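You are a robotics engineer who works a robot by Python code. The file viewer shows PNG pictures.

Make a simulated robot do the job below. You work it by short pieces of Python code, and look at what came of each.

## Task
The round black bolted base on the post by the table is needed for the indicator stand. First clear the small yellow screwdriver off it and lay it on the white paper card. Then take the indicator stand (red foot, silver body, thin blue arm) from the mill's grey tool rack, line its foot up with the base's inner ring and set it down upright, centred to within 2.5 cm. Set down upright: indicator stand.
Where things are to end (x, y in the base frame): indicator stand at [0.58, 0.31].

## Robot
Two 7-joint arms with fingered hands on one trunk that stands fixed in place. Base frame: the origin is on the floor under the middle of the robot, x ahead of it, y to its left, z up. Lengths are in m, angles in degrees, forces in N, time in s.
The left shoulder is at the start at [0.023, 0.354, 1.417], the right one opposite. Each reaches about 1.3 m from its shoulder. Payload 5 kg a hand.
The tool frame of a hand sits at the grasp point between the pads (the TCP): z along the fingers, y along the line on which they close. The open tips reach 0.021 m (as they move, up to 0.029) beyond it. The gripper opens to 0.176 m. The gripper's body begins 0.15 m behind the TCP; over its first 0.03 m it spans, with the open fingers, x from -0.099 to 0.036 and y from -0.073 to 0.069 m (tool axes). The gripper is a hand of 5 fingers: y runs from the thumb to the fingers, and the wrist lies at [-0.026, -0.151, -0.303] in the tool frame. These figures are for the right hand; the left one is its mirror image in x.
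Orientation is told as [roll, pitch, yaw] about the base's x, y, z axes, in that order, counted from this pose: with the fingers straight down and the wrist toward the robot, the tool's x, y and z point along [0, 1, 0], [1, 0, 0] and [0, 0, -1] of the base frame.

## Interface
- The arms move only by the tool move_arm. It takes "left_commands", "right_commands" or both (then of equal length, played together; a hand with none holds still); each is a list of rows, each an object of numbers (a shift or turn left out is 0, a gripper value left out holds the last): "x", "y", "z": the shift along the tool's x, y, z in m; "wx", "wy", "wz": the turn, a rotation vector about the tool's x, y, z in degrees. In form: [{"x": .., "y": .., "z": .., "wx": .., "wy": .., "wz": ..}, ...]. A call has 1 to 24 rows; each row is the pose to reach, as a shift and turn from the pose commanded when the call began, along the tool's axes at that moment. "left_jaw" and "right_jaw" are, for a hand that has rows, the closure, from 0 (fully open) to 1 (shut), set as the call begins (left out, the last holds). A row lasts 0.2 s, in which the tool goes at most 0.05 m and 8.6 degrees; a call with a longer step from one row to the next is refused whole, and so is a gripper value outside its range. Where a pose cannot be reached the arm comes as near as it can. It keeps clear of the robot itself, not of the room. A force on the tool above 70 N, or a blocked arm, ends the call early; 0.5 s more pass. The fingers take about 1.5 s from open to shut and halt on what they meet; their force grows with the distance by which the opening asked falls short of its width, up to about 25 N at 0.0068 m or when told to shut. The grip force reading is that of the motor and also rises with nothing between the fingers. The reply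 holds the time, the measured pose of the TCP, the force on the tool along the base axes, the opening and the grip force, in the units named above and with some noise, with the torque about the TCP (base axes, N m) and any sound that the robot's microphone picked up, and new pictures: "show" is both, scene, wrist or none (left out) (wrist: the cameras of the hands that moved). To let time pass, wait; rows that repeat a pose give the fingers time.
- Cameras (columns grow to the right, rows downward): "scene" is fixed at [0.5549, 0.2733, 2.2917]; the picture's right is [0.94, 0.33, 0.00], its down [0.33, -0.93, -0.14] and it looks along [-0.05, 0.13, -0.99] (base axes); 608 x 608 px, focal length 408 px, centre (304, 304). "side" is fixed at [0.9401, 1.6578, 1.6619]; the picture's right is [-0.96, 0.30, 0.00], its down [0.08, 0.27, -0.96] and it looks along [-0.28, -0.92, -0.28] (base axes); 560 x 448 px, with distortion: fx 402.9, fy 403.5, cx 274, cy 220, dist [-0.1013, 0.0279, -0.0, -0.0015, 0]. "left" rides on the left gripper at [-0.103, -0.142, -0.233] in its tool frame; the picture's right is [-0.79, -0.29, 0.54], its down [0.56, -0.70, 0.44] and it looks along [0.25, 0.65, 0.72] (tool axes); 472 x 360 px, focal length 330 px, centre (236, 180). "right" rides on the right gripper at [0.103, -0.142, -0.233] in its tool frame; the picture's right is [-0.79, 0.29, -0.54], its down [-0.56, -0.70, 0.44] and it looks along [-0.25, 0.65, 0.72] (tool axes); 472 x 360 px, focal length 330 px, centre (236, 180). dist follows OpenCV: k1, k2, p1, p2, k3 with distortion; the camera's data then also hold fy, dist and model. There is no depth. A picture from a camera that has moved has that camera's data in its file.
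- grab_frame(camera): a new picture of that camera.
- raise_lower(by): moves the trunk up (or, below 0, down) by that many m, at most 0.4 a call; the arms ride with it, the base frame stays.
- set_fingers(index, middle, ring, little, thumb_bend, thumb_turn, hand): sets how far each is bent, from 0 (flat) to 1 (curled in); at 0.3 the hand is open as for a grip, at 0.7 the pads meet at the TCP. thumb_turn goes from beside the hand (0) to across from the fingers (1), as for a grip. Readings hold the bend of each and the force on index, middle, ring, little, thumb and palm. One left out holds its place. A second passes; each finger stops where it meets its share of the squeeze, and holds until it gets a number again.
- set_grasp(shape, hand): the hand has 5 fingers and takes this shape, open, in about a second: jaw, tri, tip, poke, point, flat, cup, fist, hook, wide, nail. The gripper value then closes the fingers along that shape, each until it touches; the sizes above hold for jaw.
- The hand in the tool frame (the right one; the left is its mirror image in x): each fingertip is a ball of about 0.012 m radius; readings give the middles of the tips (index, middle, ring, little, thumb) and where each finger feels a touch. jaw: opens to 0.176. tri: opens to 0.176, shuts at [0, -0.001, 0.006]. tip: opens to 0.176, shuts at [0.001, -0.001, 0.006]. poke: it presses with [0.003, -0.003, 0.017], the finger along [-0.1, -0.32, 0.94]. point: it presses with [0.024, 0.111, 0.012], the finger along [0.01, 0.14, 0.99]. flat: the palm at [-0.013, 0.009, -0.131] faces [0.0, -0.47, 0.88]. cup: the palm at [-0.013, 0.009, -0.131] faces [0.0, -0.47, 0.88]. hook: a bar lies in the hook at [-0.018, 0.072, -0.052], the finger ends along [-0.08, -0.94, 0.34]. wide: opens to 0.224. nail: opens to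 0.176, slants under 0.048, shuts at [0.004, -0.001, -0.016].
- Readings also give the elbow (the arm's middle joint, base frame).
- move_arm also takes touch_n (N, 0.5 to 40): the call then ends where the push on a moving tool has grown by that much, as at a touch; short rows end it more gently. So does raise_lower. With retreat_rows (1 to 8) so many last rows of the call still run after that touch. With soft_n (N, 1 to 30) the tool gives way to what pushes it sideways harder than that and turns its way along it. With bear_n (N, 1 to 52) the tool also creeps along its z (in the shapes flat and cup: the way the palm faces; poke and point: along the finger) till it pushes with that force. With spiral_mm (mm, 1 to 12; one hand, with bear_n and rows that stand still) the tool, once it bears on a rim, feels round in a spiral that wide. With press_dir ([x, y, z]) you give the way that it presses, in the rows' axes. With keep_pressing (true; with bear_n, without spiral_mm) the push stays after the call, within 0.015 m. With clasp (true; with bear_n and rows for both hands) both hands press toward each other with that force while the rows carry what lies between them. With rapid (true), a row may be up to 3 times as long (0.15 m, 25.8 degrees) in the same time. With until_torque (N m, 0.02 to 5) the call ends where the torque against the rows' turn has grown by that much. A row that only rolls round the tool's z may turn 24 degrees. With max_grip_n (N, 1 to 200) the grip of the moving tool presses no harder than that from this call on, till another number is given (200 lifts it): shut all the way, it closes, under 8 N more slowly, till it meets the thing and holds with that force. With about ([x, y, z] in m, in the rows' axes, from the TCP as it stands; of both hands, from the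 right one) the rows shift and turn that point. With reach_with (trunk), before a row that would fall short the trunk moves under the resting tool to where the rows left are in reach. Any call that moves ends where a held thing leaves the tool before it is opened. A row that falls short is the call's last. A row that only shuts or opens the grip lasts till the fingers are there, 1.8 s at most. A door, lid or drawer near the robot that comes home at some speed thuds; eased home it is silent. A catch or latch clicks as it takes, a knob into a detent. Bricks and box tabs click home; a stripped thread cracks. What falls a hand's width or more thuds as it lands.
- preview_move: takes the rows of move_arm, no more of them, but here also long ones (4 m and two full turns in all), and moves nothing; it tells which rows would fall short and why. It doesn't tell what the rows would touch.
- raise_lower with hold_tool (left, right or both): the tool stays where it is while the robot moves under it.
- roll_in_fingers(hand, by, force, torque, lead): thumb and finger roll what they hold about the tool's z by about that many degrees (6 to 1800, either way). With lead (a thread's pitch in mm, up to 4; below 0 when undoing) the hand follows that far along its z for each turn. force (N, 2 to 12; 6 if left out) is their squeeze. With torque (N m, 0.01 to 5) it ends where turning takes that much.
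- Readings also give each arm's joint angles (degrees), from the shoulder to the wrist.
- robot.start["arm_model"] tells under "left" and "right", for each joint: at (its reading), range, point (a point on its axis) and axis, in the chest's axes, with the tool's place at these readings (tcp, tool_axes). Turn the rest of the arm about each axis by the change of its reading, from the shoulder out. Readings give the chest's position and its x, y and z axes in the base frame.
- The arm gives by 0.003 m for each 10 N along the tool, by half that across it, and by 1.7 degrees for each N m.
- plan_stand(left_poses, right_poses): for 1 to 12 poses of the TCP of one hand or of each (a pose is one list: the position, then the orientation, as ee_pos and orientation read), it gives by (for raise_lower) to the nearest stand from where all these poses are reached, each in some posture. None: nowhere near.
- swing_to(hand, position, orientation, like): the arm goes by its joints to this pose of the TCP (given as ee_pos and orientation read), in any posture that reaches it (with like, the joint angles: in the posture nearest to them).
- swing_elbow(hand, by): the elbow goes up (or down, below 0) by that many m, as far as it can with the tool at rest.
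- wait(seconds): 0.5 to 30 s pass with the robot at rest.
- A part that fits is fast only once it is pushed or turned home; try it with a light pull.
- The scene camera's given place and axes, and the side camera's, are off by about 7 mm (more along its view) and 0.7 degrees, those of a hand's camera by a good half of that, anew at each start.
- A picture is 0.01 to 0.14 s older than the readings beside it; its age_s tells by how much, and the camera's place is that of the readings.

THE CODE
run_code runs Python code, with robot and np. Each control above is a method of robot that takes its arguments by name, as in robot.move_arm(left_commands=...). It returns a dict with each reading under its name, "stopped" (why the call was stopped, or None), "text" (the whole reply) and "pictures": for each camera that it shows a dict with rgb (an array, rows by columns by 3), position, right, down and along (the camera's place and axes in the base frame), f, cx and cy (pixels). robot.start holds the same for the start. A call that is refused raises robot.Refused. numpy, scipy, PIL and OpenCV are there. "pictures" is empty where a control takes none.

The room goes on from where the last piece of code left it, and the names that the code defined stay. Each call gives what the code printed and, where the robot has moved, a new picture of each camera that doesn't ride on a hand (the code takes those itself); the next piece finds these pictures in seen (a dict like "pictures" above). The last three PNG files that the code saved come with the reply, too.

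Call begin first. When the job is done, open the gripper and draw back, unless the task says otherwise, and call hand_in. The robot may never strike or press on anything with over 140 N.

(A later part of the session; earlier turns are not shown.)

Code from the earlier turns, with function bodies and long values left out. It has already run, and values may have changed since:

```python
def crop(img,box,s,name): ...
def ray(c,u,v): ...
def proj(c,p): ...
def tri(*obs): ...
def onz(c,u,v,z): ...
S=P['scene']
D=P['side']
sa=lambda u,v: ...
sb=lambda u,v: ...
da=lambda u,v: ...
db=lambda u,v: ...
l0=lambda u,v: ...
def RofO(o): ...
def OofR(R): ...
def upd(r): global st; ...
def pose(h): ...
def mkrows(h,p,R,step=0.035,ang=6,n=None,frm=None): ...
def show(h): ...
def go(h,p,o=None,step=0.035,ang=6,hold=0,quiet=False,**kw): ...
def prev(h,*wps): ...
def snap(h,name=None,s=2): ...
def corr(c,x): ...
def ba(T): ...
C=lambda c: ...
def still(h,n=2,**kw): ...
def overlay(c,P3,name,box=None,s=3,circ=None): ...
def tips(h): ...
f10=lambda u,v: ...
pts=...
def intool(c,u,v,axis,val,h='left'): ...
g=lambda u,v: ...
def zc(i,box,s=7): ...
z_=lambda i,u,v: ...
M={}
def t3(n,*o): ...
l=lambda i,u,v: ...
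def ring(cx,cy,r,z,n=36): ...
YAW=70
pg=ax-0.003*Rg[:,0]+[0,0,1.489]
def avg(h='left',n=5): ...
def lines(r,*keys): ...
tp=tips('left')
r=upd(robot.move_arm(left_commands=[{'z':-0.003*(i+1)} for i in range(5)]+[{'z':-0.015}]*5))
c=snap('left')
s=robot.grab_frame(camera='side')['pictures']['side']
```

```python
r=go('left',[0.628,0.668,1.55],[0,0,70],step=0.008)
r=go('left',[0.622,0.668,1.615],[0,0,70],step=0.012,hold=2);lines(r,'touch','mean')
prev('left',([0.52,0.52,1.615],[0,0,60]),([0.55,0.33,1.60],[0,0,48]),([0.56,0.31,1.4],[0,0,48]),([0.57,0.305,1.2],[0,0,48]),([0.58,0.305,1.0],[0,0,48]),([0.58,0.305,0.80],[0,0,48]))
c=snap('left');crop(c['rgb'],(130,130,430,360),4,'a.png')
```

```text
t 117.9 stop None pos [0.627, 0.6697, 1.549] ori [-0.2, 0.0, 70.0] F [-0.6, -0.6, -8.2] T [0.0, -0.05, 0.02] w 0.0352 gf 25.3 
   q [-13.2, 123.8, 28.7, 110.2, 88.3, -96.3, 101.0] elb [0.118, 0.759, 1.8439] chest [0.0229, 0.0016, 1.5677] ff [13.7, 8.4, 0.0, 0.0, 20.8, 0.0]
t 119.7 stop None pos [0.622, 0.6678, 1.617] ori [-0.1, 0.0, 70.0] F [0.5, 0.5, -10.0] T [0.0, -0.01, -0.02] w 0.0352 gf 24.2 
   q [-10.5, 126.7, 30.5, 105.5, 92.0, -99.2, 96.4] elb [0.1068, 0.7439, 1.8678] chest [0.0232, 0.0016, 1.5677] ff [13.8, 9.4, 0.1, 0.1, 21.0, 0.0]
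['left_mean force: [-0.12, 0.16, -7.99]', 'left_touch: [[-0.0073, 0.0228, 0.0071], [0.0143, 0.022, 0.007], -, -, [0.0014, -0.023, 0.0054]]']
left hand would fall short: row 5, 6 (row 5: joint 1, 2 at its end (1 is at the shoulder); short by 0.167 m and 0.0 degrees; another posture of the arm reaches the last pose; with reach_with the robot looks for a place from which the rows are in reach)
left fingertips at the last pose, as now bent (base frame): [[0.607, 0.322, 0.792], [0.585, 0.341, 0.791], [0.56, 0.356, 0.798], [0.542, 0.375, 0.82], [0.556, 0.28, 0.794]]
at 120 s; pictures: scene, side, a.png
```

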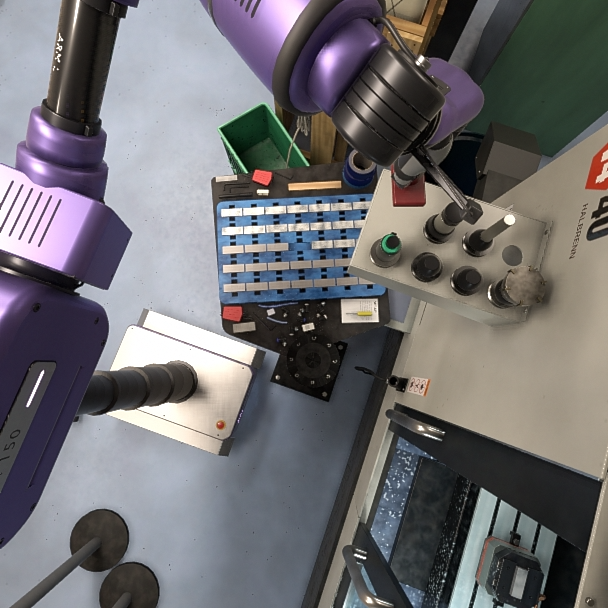

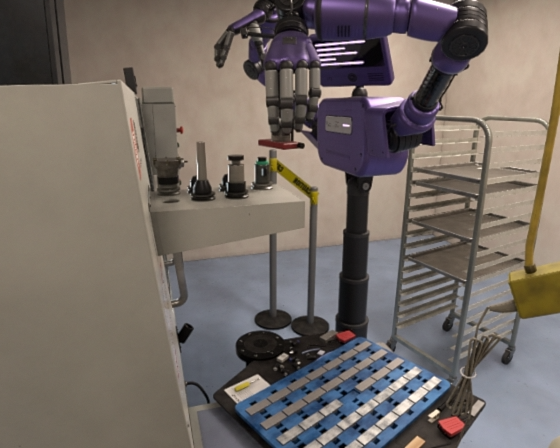

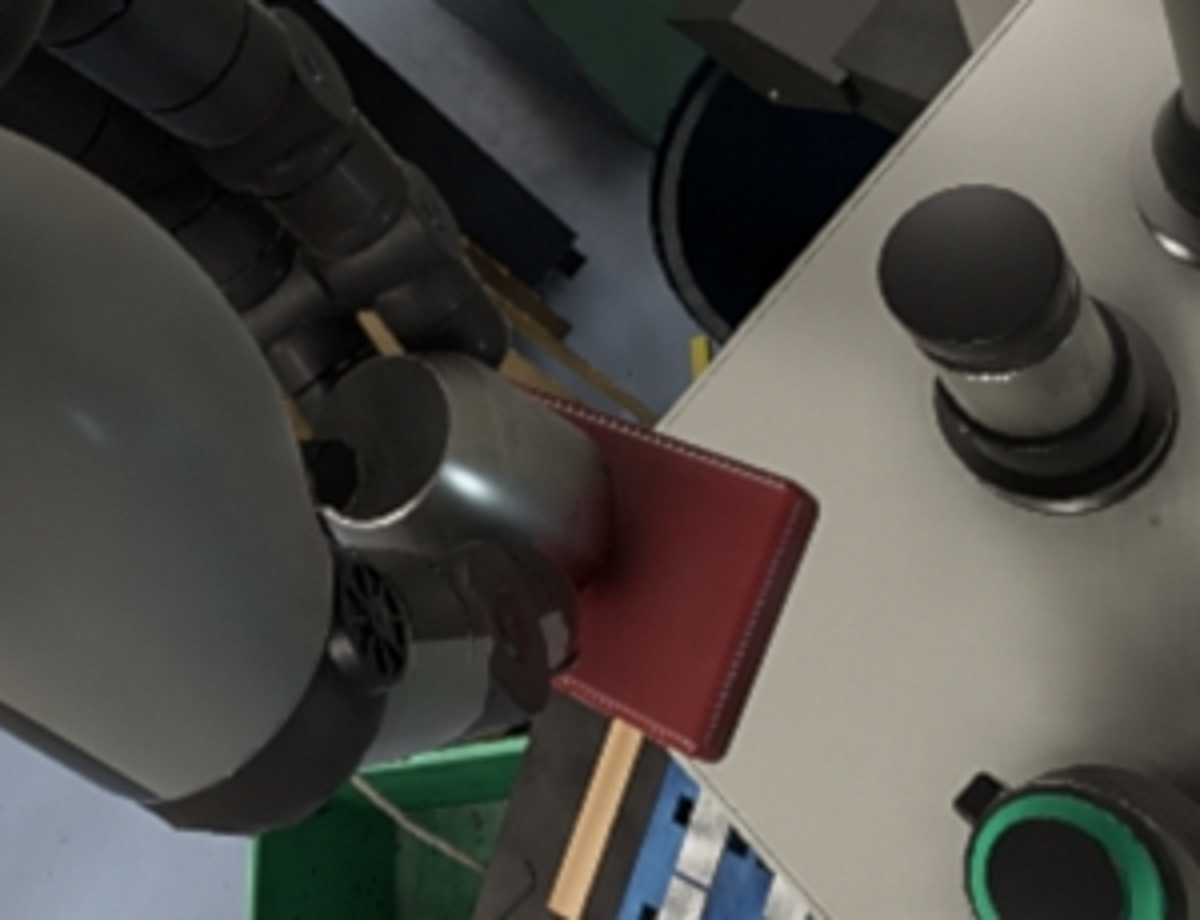

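```python
for yaw in (48,20,0):
    print('yaw',yaw)
    prev('left',([0.45,0.66,1.615],[0,0,(70+yaw)/2]),([0.44,0.62,1.45],[0,0,yaw]),([0.44,0.58,1.25],[0,0,yaw]),([0.48,0.48,1.05],[0,0,yaw]),([0.58,0.305,0.90],[0,0,yaw]),([0.58,0.305,0.80],[0,0,yaw]))
    prev('left',([0.52,0.52,1.615],[0,0,(70+yaw)/2]),([0.55,0.33,1.60],[0,0,yaw]),([0.56,0.31,1.4],[0,0,yaw]),([0.57,0.305,1.2],[0,0,yaw]),([0.58,0.305,1.0],[0,0,yaw]),([0.58,0.305,0.80],[0,0,yaw]))
```

```text
yaw 48
left hand would fall short: row 3, 4, 5, 6 (row 3: joint 4 at its end (1 is at the shoulder); short by 0.154 m and 1.0 degrees; another posture of the arm reaches the last pose; with reach_with the robot looks for a place from which the rows are in reach)
left fingertips at the last pose, as now bent (base frame): [[0.607, 0.322, 0.792], [0.585, 0.341, 0.791], [0.56, 0.356, 0.798], [0.542, 0.375, 0.82], [0.556, 0.28, 0.794]]
left hand would fall short: row 5, 6 (row 5: joint 1, 2 at its end (1 is at the shoulder); short by 0.167 m and 0.0 degrees; another posture of the arm reaches the last pose; with reach_with the robot looks for a place from which the rows are in reach)
left fingertips at the last pose, as now bent (base frame): [[0.607, 0.322, 0.792], [0.585, 0.341, 0.791], [0.56, 0.356, 0.798], [0.542, 0.375, 0.82], [0.556, 0.28, 0.794]]
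yaw 20
left hand would fall short: row 3, 4, 5 (row 3: joint 4, 6 at its end (1 is at the shoulder); short by 0.131 m and 0.0 degrees; another posture of the arm reaches the last pose; with reach_with the robot looks for a place from which the rows are in reach)
left fingertips at the last pose, as now bent (base frame): [[0.612, 0.307, 0.792], [0.601, 0.334, 0.791], [0.585, 0.359, 0.798], [0.579, 0.384, 0.82], [0.547, 0.294, 0.794]]
left hand would fall short: row 5, 6 (row 5: joint 1, 2 at its end (1 is at the shoulder); short by 0.082 m and 0.0 degrees; another posture of the arm reaches the last pose; with reach_with the robot looks for a place from which the rows are in reach)
left fingertips at the last pose, as now bent (base frame): [[0.612, 0.307, 0.792], [0.601, 0.334, 0.791], [0.585, 0.359, 0.798], [0.579, 0.384, 0.82], [0.547, 0.294, 0.794]]
yaw 0
left hand would fall short: row 4 (row 4: joint 4 at its end (1 is at the shoulder); short by 0.204 m and 0.0 degrees; another posture of the arm reaches the last pose; with reach_with the robot looks for a place from which the rows are in reach)
left fingertips at the last pose, as now bent (base frame): [[0.61, 0.296, 0.792], [0.609, 0.325, 0.791], [0.603, 0.354, 0.798], [0.606, 0.38, 0.82], [0.545, 0.306, 0.794]]
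left hand would fall short: row 5, 6 (row 5: joint 1, 2 at its end (1 is at the shoulder); short by 0.034 m and 0.0 degrees; another posture of the arm reaches the last pose; with reach_with the robot looks for a place from which the rows are in reach)
left fingertips at the last pose, as now bent (base frame): [[0.61, 0.296, 0.792], [0.609, 0.325, 0.791], [0.603, 0.354, 0.798], [0.606, 0.38, 0.82], [0.545, 0.306, 0.794]]
at 120 s; pictures: scene, side
```

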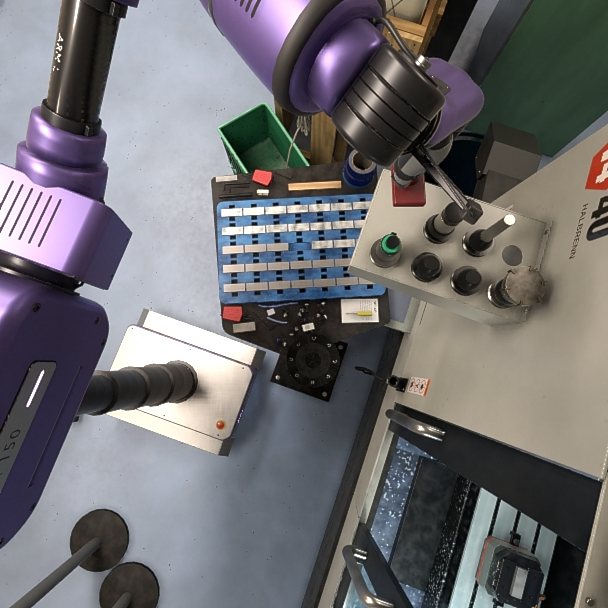

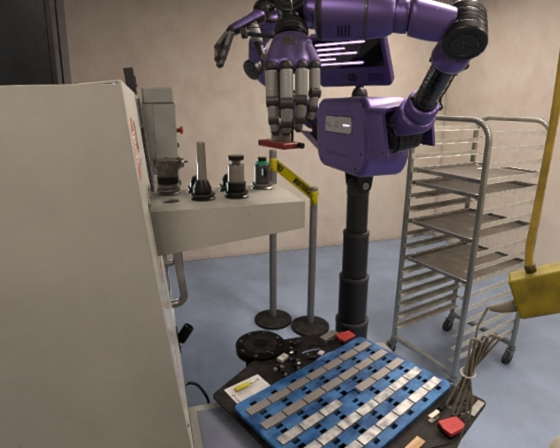

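```python
for u,v in [(100,540),(130,590)]: print('stanchion',onz(S,u,v,0.0))
for (ub,vb),(ut,vt) in [((273,318),(273,150)),((311,325),(314,187))]:
    b=onz(D,ub,vb,0.02);o,d=ray(D,ut,vt);t=((b-o)[:2]@d[:2])/(d[:2]@d[:2]);print(b,o+t*d)
r=go('left',[0.54,0.53,1.615],[0,0,60],step=0.018,ang=3)
r=go('left',[0.57,0.32,1.60],[0,0,48],step=0.018,ang=3,hold=2);lines(r,'touch','mean')
c=snap('left','a.png')
```

```text
stanchion [-0.1496 -0.9495  0.    ]
stanchion [ 0.0916 -1.1201  0.    ]
[ 0.1105 -1.0515  0.02  ] [ 0.1098 -1.0512  1.3395]
[-0.1377 -0.8625  0.02  ] [-0.1292 -0.8661  1.0983]
t 122.1 stop None pos [0.542, 0.5308, 1.6143] ori [0.3, -0.3, 59.9] F [0.6, -0.4, -9.3] T [-0.05, 0.01, 0.0] w 0.0352 gf 25.4 
   q [-5.7, 128.8, 37.2, 121.3, 100.6, -100.2, 103.3] elb [0.0825, 0.7283, 1.8929] chest [0.0234, 0.0008, 1.5669] ff [13.8, 9.5, 0.0, 0.0, 21.1, 0.0]
t 125.4 stop None pos [0.5697, 0.3197, 1.6005] ori [-0.3, 0.5, 47.8] F [-0.5, -0.5, -8.2] T [-0.04, -0.04, -0.01] w 0.0348 gf 25.3 
   q [-21.3, 143.3, 56.9, 120.2, 107.1, -95.0, 112.3] elb [0.1908, 0.6274, 1.9499] chest [0.0222, 0.001, 1.5663] ff [14.2, 10.7, 0.0, 0.0, 21.5, 0.0]
['left_mean force: [0.29, -0.7, -8.86]', 'left_touch: [[-0.0067, 0.0214, 0.0074], [0.0142, 0.0209, 0.0063], -, -, [0.0017, -0.0247, 0.005]]']
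at 125 s; pictures: scene, side, a.png
```

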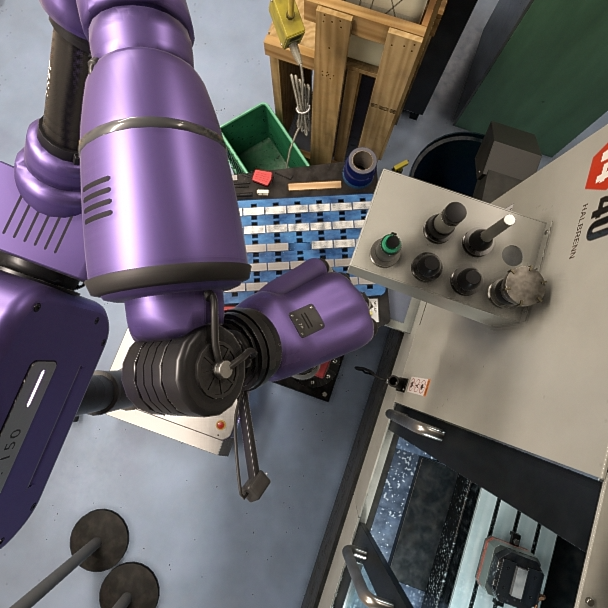

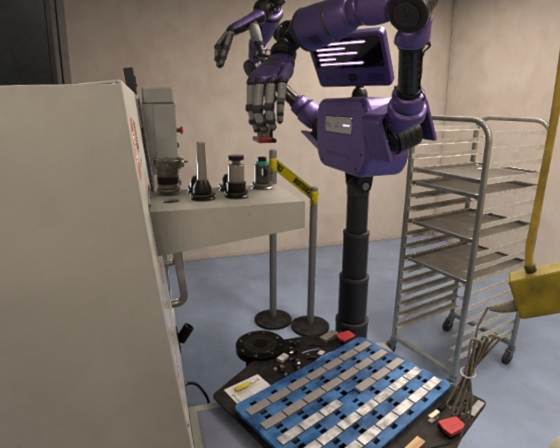

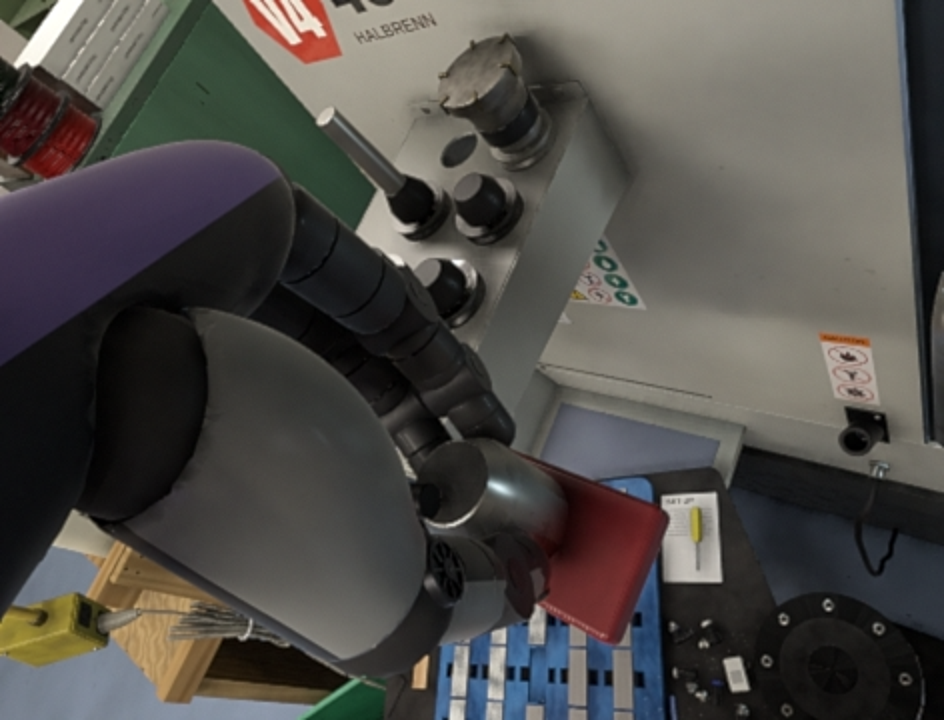

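```python
prev('left',([0.57,0.30,1.5],[0,0,48]),([0.57,0.30,1.4],[0,0,48]),([0.575,0.30,1.3],[0,0,48]),([0.575,0.30,1.2],[0,0,48]))
r=go('left',[0.57,0.30,1.48],[0,0,48],step=0.018,ang=3)
r=go('left',[0.575,0.30,1.35],[0,0,48],step=0.018,ang=3,hold=2);lines(r,'touch','mean','trunk')
show('right')
```

```text
every row is in reach
left fingertips at the last pose, as now bent (base frame): [[0.603, 0.317, 1.194], [0.581, 0.335, 1.194], [0.556, 0.351, 1.2], [0.538, 0.37, 1.222], [0.552, 0.275, 1.196]]
t 127.8 stop None pos [0.5696, 0.3009, 1.4801] ori [0.0, -0.1, 48.2] F [-0.1, 0.7, -8.9] T [0.03, -0.02, 0.02] w 0.0348 gf 25.4 
   q [-34.6, 143.2, 60.4, 128.8, 97.9, -94.0, 126.3] elb [0.273, 0.6291, 1.9024] chest [0.0233, 0.0002, 1.5675] ff [14.0, 8.1, 0.0, 0.0, 20.5, 0.0]
t 130.1 stop None pos [0.5762, 0.2997, 1.3524] ori [-0.1, -0.2, 48.2] F [-0.3, 0.1, -8.7] T [0.03, -0.06, 0.0] w 0.0348 gf 25.0 
   q [-46.8, 144.4, 57.5, 133.5, 85.7, -91.1, 137.0] elb [0.3443, 0.6203, 1.8424] chest [0.0229, 0.0001, 1.5673] ff [13.9, 8.2, 0.1, 0.0, 20.2, 0.0]
['left_mean force: [0.58, 0.14, -9.47]', 'left_touch: [[-0.0076, 0.021, 0.0076], [0.0157, 0.021, 0.0075], -, -, [0.0009, -0.0243, 0.0056]]', 'trunk travel left (down, up): [-0.725, 0.076]']
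t 130.1 stop None pos [0.5178, -0.2018, 1.8514] ori [-0.1, 0.1, -0.1] F [-0.3, -0.3, 0.6] T [0.01, -0.07, -0.03] w 0.1756 gf 0.2 
   q [134.4, 33.1, -66.1, 98.7, -79.5, 116.2, -110.8] elb [0.3239, -0.5969, 1.886] chest [0.0229, 0.0001, 1.5673] ff [0.1, 0.0, 0.0, 0.1, 0.0, 0.0]
at 130 s; pictures: scene, side
```

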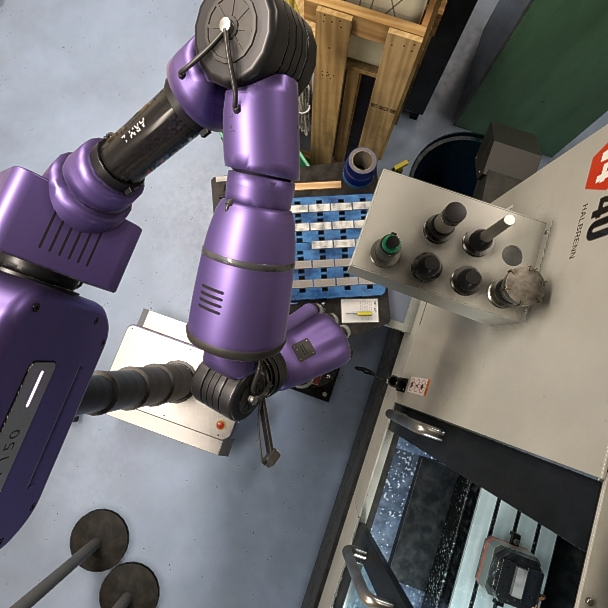

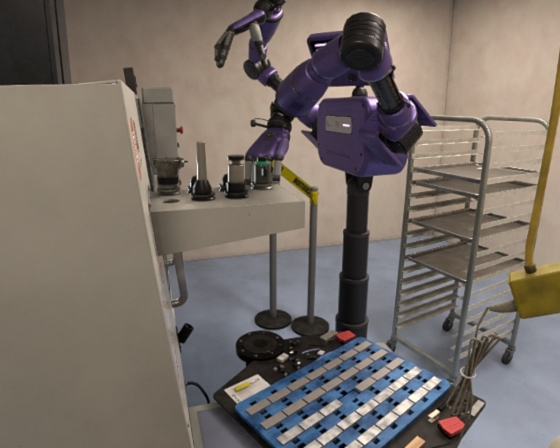

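```python
r=upd(robot.raise_lower(by=-0.2));show('left');show('right');print(r['chest axes'])
if not r['stopped']:
    r=upd(robot.raise_lower(by=-0.15));show('left');show('right');print(r['chest axes'])
c=snap('left','a.png')
```

```text
t 133.1 stop None pos [0.575, 0.2983, 1.1519] ori [-0.1, -0.2, 48.2] F [-0.5, 0.1, -7.8] T [-0.02, -0.06, -0.01] w 0.0348 gf 24.6 
   q [-42.1, 146.2, 53.9, 133.9, 87.1, -87.7, 137.6] elb [0.3364, 0.6072, 1.6675] chest [0.0235, 0.0007, 1.3672] ff [13.9, 8.4, 0.0, 0.0, 20.3, 0.0]
t 133.1 stop None pos [0.5184, -0.2015, 1.6518] ori [-0.1, 0.1, -0.1] F [-0.3, 0.4, -0.2] T [0.01, -0.08, 0.02] w 0.1756 gf 0.1 
   q [136.1, 33.1, -66.3, 98.7, -79.2, 116.1, -110.7] elb [0.324, -0.6001, 1.6867] chest [0.0235, 0.0007, 1.3672] ff [0.0, 0.1, 0.1, 0.0, 0.0, 0.0]
[[0.9993, 0.0, -0.0369], [0.0, 1.0, 0.0], [0.0369, 0.0, 0.9993]]
t 135.4 stop None pos [0.5749, 0.2991, 1.0029] ori [0.2, 0.0, 48.1] F [-0.8, -0.4, -9.2] T [0.04, -0.15, -0.01] w 0.0348 gf 25.1 
   q [-37.6, 146.3, 53.9, 135.4, 88.1, -87.6, 138.4] elb [0.3473, 0.6064, 1.5228] chest [0.038, 0.0005, 1.2174] ff [14.0, 8.3, 0.1, 0.1, 20.3, 0.0]
t 135.4 stop None pos [0.516, -0.2, 1.5015] ori [-0.1, 0.0, -0.1] F [-1.2, -0.1, 0.3] T [0.01, -0.11, 0.01] w 0.1756 gf 0.1 
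   q [140.8, 33.5, -66.7, 99.6, -77.6, 116.0, -109.6] elb [0.3332, -0.6008, 1.5386] chest [0.038, 0.0005, 1.2174] ff [0.1, 0.1, 0.1, 0.0, 0.0, 0.1]
[[0.9952, 0.0, -0.0975], [0.0, 1.0, -0.0001], [0.0975, 0.0001, 0.9952]]
at 135 s; pictures: scene, side, a.png
```

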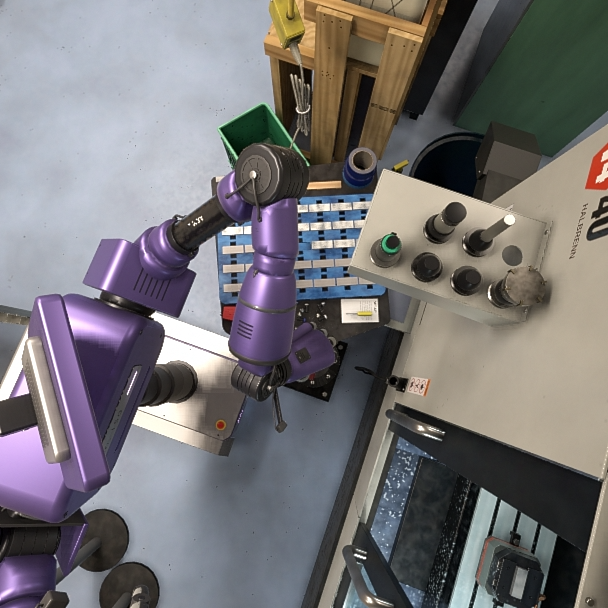

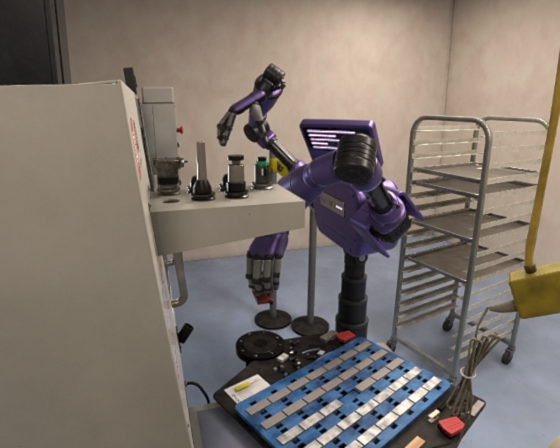

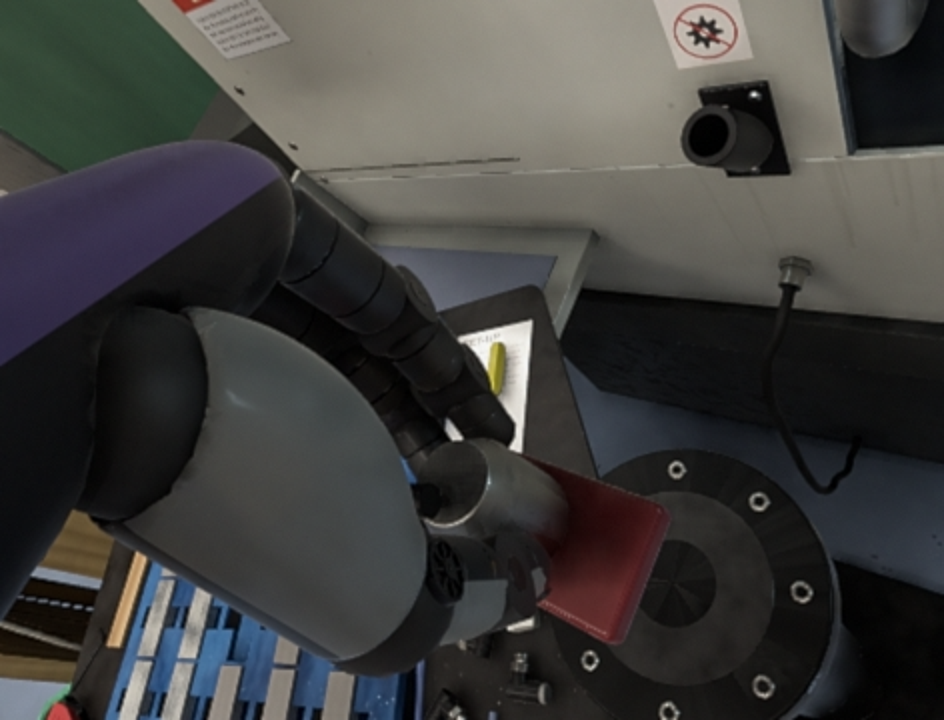

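```python
r=upd(robot.raise_lower(by=-0.07));show('left')
pT=np.array([0.5816,0.3093,0.808])
r=prev('left',(pT+[0,0,0.05],[0,0,48]),(pT+[0,0,-0.015],[0,0,48]))
if 'every row is in reach' in r['text']:
    r=go('left',pT+[0,0,0.04],[0,0,48],step=0.012,hold=2)
c=snap('left')
overlay(C(c),ring(0.5815,0.3045,0.0625,0.757,36)+[pts['b%d'%i] for i in range(8)],'a.png',box=(130,130,430,360),s=4)
s=robot.grab_frame(camera='side')['pictures']['side']
crop(s['rgb'],(200,280,330,390),7,'c.png')
```

```text
t 136.8 stop None pos [0.573, 0.2978, 0.9333] ori [0.1, 0.1, 48.2] F [0.0, -0.9, -7.6] T [-0.02, -0.17, 0.0] w 0.0355 gf 24.8 
   q [-34.1, 146.3, 54.0, 136.7, 88.8, -87.5, 139.4] elb [0.3587, 0.6039, 1.4572] chest [0.0477, -0.0006, 1.1481] ff [15.3, 8.6, 0.0, 0.0, 22.0, 0.1]
every row is in reach
left fingertips at the last pose, as now bent (base frame): [[0.611, 0.326, 0.784], [0.589, 0.346, 0.784], [0.565, 0.361, 0.79], [0.548, 0.381, 0.812], [0.561, 0.285, 0.786]]
t 139.7 stop None pos [0.584, 0.3112, 0.8449] ori [0.3, 0.0, 48.0] F [-1.1, -0.2, -8.2] T [-0.01, -0.02, 0.03] w 0.0355 gf 25.3 
   q [-48.0, 144.0, 54.6, 137.3, 76.2, -91.0, 144.2] elb [0.4103, 0.6254, 1.3676] chest [0.0489, 0.0002, 1.1484] ff [15.6, 8.3, 0.0, 0.1, 21.6, 0.1]
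at 140 s; pictures: scene, side, a.png, c.png
```

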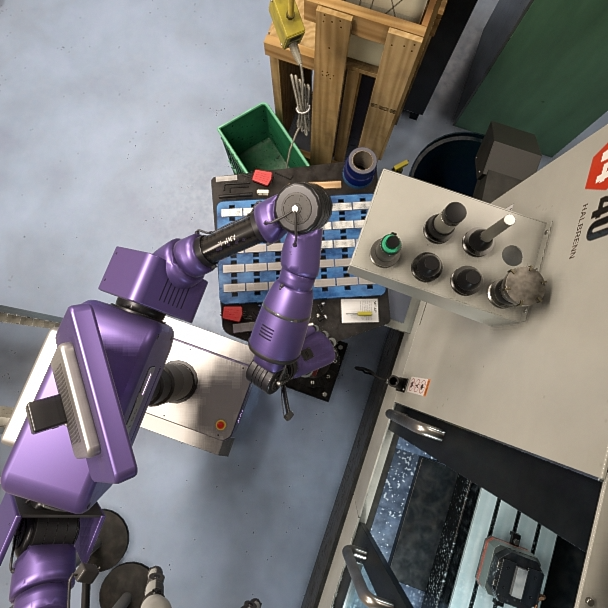

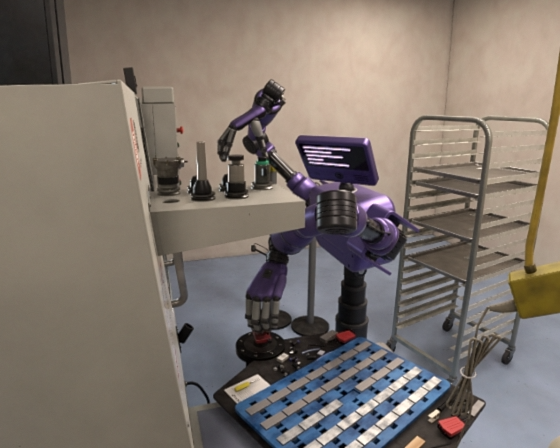

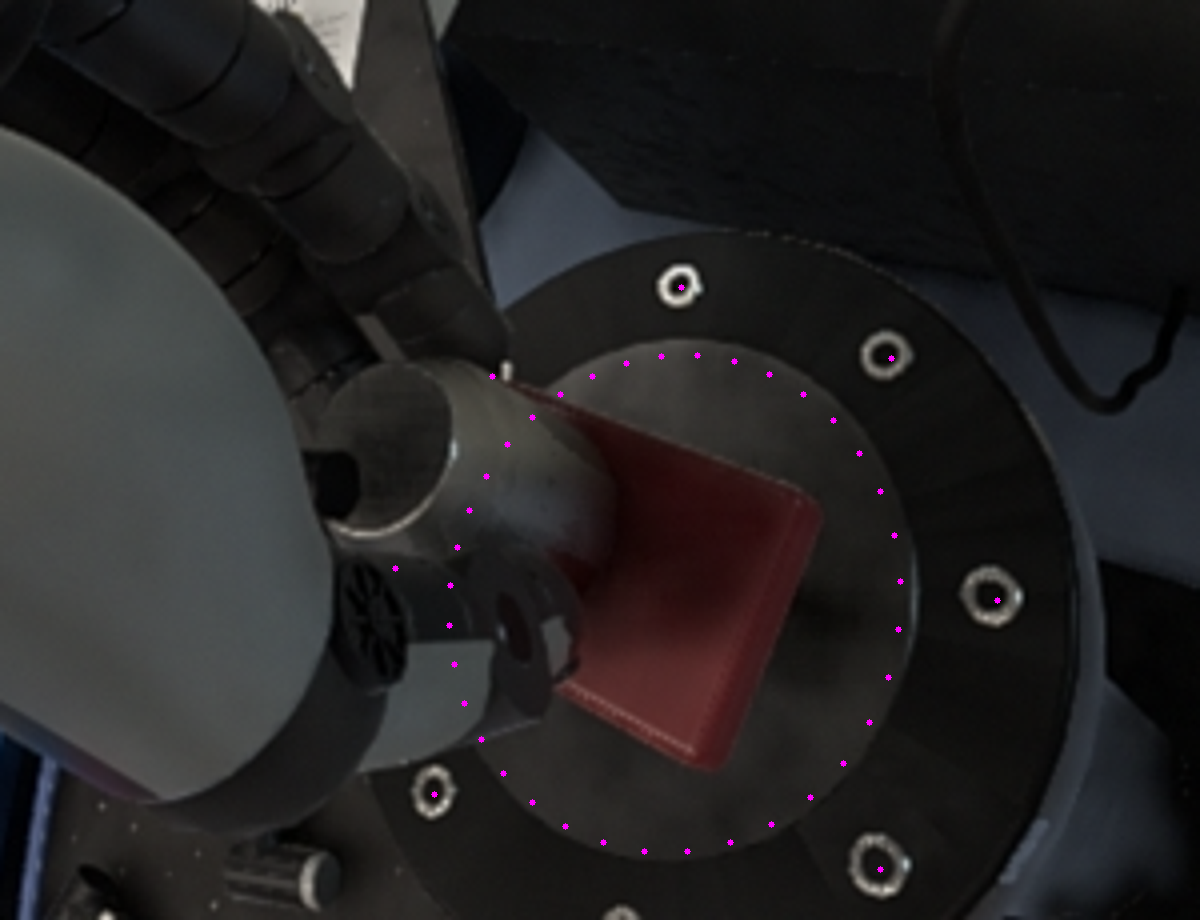

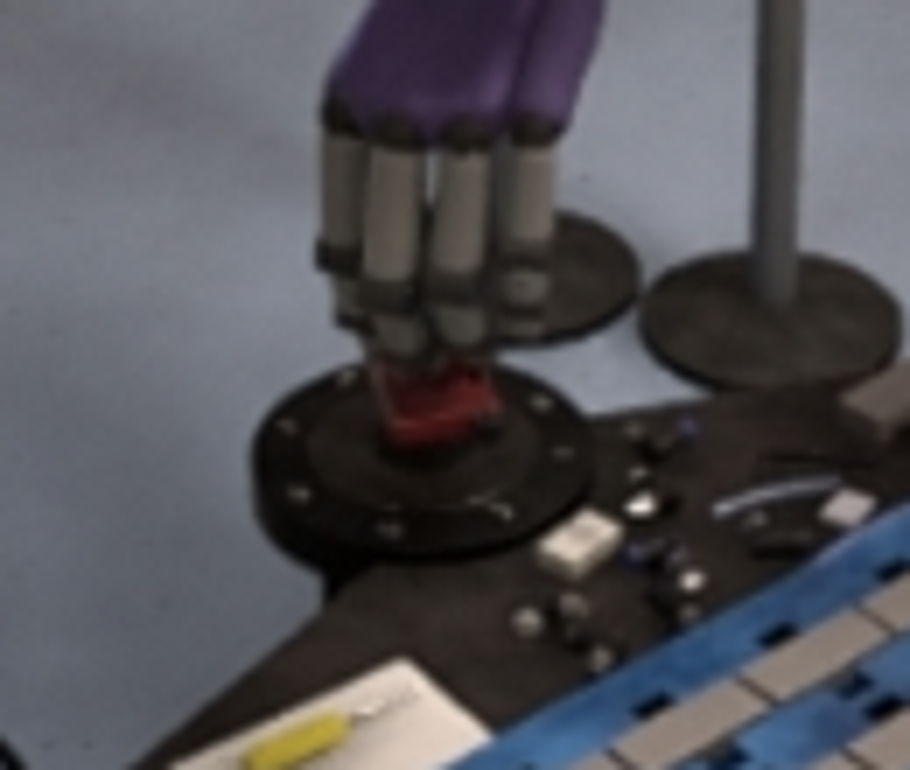

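```python
r=go('left',pT+[0,0,0.012],[0,0,48],step=0.006,hold=2)
r=go('left',pT+[0,0,-0.012],[0,0,48],step=0.002,touch_n=5)
r=upd(robot.wait(seconds=1));show('left');lines(r,'touch','mean','sound')
c=snap('left')
overlay(C(c),ring(0.5815,0.3045,0.065,0.757,36)+[pts['b%d'%i] for i in range(8)],'a.png',box=(130,130,430,360),s=4)
s=robot.grab_frame(camera='side')['pictures']['side']
crop(s['rgb'],(200,280,330,390),7,'c.png')
```

```text
t 141.2 stop None pos [0.5822, 0.31, 0.8195] ori [-0.4, -0.1, 48.1] F [-0.4, -0.2, -8.9] T [-0.01, -0.09, -0.02] w 0.0355 gf 24.8 
   q [-50.1, 144.9, 52.9, 137.9, 73.0, -90.2, 147.2] elb [0.4194, 0.6147, 1.357] chest [0.0488, 0.0003, 1.1484] ff [15.6, 8.3, 0.0, 0.1, 21.6, 0.1]
t 143.6 stop stopped in row 9 (left hand): the force on the tool changed by as much as was asked; the commanded pose now lies on the row's line, as far along as the tool got pos [0.5811, 0.3081, 0.8066] ori [-0.1, -0.2, 47.9] F [-0.4, 0.1, -7.9] T [0.04, -0.05, -0.01] w 0.0354 gf 25.0 
   q [-51.2, 145.6, 52.0, 137.6, 71.7, -89.6, 147.8] elb [0.4305, 0.6113, 1.3519] chest [0.0487, 0.0002, 1.1483] ff [15.4, 8.8, 0.0, 0.0, 21.8, 0.0]
t 144.6 stop None pos [0.5813, 0.3082, 0.8067] ori [-0.1, -0.3, 47.9] F [0.6, -0.1, -8.2] T [0.05, -0.04, 0.04] w 0.0353 gf 25.3 
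   q [-51.2, 145.6, 52.0, 137.6, 71.7, -89.7, 147.8] elb [0.4305, 0.6113, 1.3519] chest [0.0488, 0.0002, 1.1484] ff [16.1, 8.4, 0.1, 0.1, 21.1, 0.1]
['left_mean force: [0.03, -0.21, -8.32]', 'left_touch: [[-0.0072, 0.0214, 0.0073], [0.0142, 0.02, 0.0069], -, -, [0.0007, -0.025, 0.005]]']
at 145 s; pictures: scene, side, a.png, c.png
```

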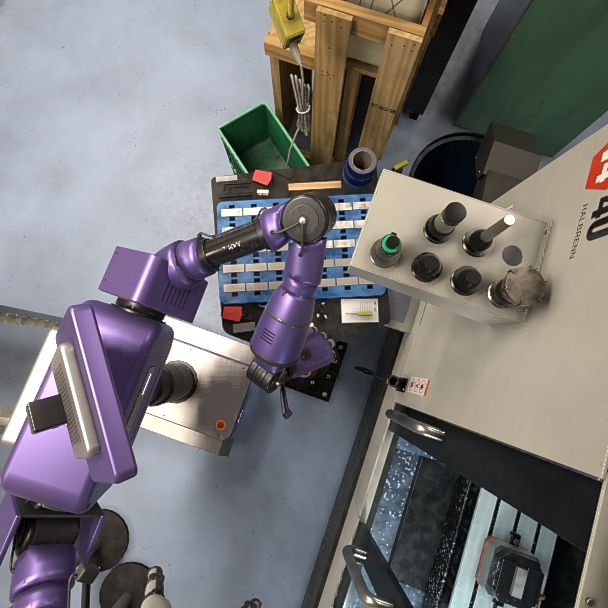

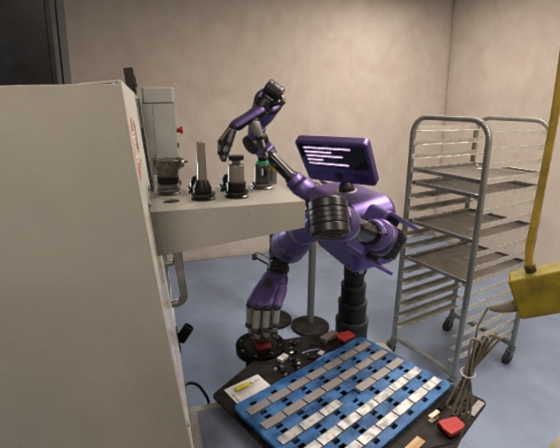

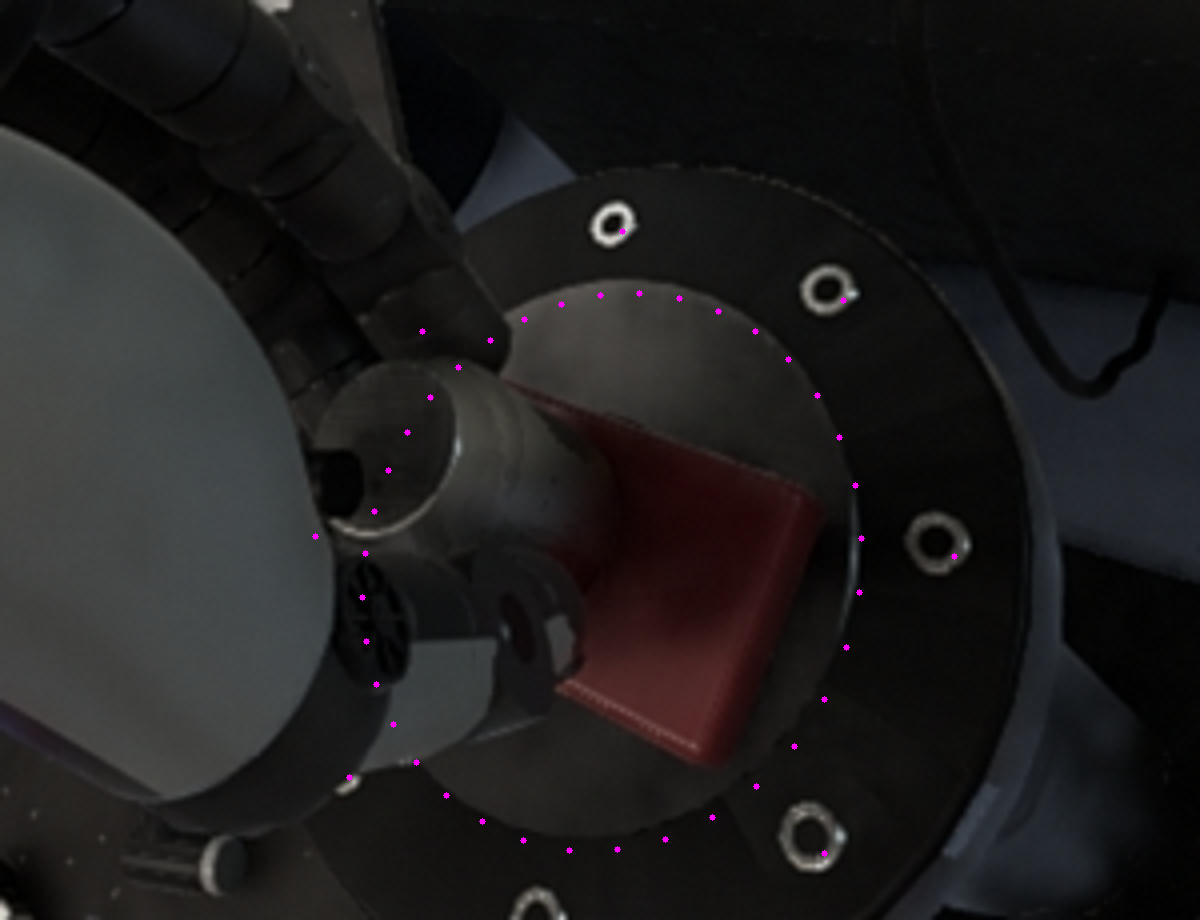

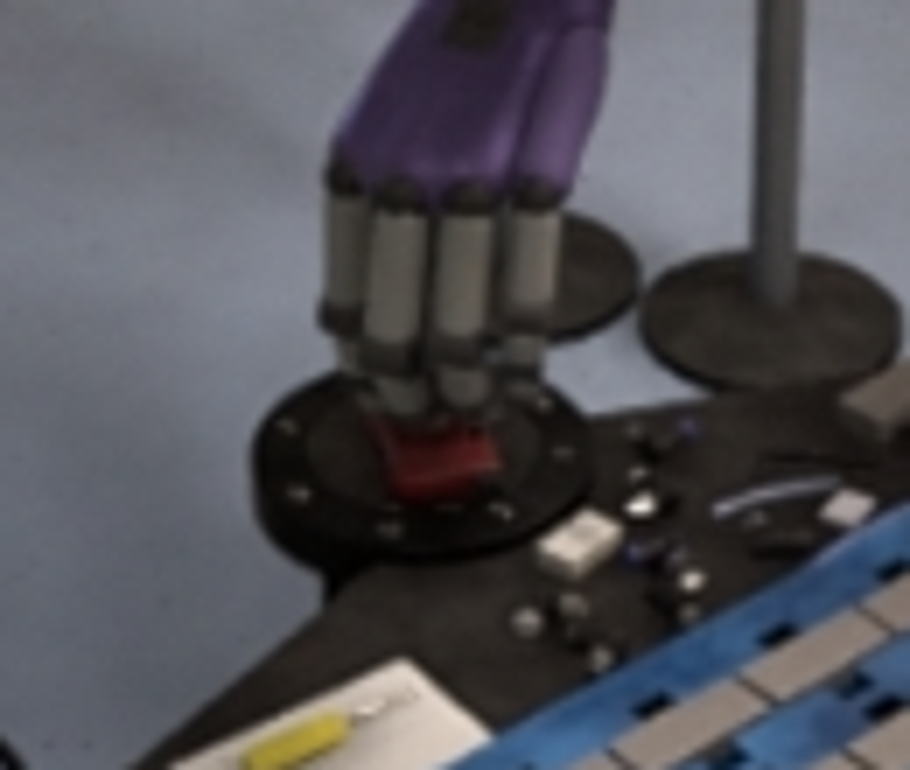

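```python
for k in range(7):
    r=upd(robot.move_arm(left_commands=[{'z':0.001}]*5))
    fz=r['left_mean force'][2] if 'left_mean force' in r else r['left_contact_force'][2]
    print(k,r['left_ee_pos'],r.get('left_mean force'),r['left_wrist_torque'],r['stopped'])
    if fz>-1.2 or r['stopped']: break
show('left')
```

```text
0 [0.5808, 0.3084, 0.8065] [0.18, -0.44, -5.25] [0.03, 0.02, -0.01] None
1 [0.581, 0.3083, 0.8064] [-0.24, 0.36, -4.05] [0.0, 0.02, 0.01] None
2 [0.5808, 0.3084, 0.8063] [1.67, -0.77, -1.71] [0.02, 0.08, -0.02] None
3 [0.5807, 0.3083, 0.8063] [2.11, 0.85, -0.39] [0.02, 0.05, 0.01] None
t 149.0 stop None pos [0.5807, 0.3083, 0.8063] ori [-0.1, -0.3, 47.9] F [2.5, 0.8, -1.3] T [0.02, 0.05, 0.01] w 0.0353 gf 24.7 
   q [-51.2, 145.7, 51.9, 137.6, 71.7, -89.6, 147.9] elb [0.4305, 0.6113, 1.3519] chest [0.0486, 0.0001, 1.1484] ff [16.6, 9.9, 0.0, 0.1, 21.5, 0.0]
at 149 s; pictures: scene, side
```

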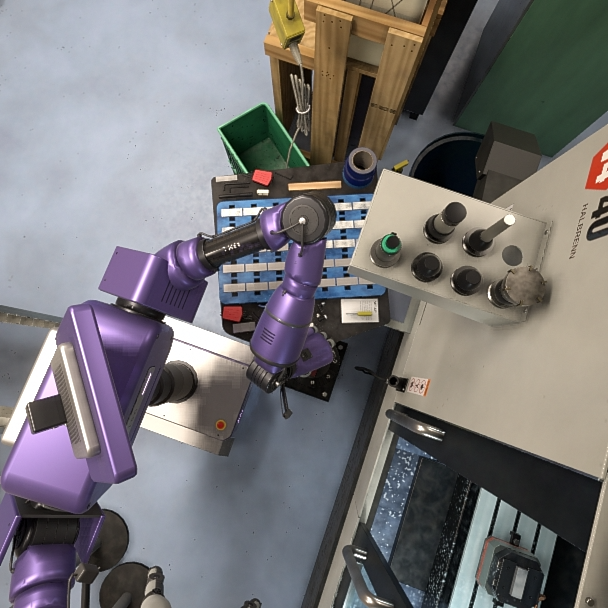

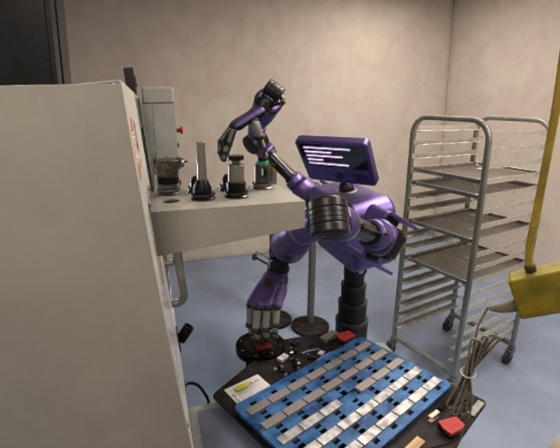

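```python
r=still('left',4,left_jaw=0.72)
r=still('left',6,left_jaw=0.40);lines(r,'touch','mean','sound','fingertips')
c=snap('left');crop(c['rgb'],(130,130,430,360),4,'a.png')
p,R=pose('left')
r=go('left',p+[0,0,0.15],step=0.008,touch_n=4,hold=2);lines(r,'touch','mean','sound')
c=snap('left');crop(c['rgb'],(170,130,472,360),4,'b.png')
s=robot.grab_frame(camera='side')['pictures']['side']
crop(s['rgb'],(200,270,330,400),7,'c.png')
```

```text
t 151.7 stop None pos [0.5813, 0.3097, 0.8077] ori [-0.1, -0.3, 47.9] F [-0.4, -0.1, 0.3] T [0.04, 0.03, 0.04] w 0.0471 gf 0.0 
   q [-51.0, 145.5, 51.8, 137.7, 71.7, -89.5, 147.8] elb [0.4265, 0.6115, 1.3561] chest [0.0485, 0.0001, 1.1484] ff [0.0, 0.0, 0.0, 0.0, 0.1, 0.1]
t 153.7 stop None pos [0.5813, 0.3096, 0.8078] ori [-0.1, -0.3, 47.9] F [0.6, -0.2, -0.4] T [-0.02, 0.04, 0.01] w 0.1062 gf 0.1 
   q [-51.0, 145.5, 51.8, 137.7, 71.7, -89.5, 147.8] elb [0.4265, 0.6115, 1.3561] chest [0.0485, 0.0001, 1.1484] ff [0.0, 0.1, 0.1, 0.0, 0.0, 0.0]
['left_mean force: [0.0, -0.06, -0.14]', 'left_fingertips: [[-0.0107, 0.0651, 0.0069], [0.0183, 0.065, 0.0077], [0.0489, 0.0665, 0.0012], [0.0751, 0.0691, -0.0205], [-0.0002, -0.0674, 0.0052]]']
t 160.4 stop None pos [0.583, 0.3077, 0.9529] ori [-0.1, -0.3, 47.9] F [-0.3, -0.2, -0.2] T [-0.01, 0.03, -0.02] w 0.1062 gf 0.0 
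   q [-37.9, 141.6, 59.7, 135.9, 87.4, -93.4, 136.0] elb [0.3585, 0.6392, 1.4233] chest [0.0485, 0.0001, 1.1488] ff [0.0, 0.0, 0.0, 0.0, 0.0, 0.0]
['left_mean force: [0.02, -0.08, 0.43]']
at 160 s; pictures: scene, side, a.png, b.png, c.png
```

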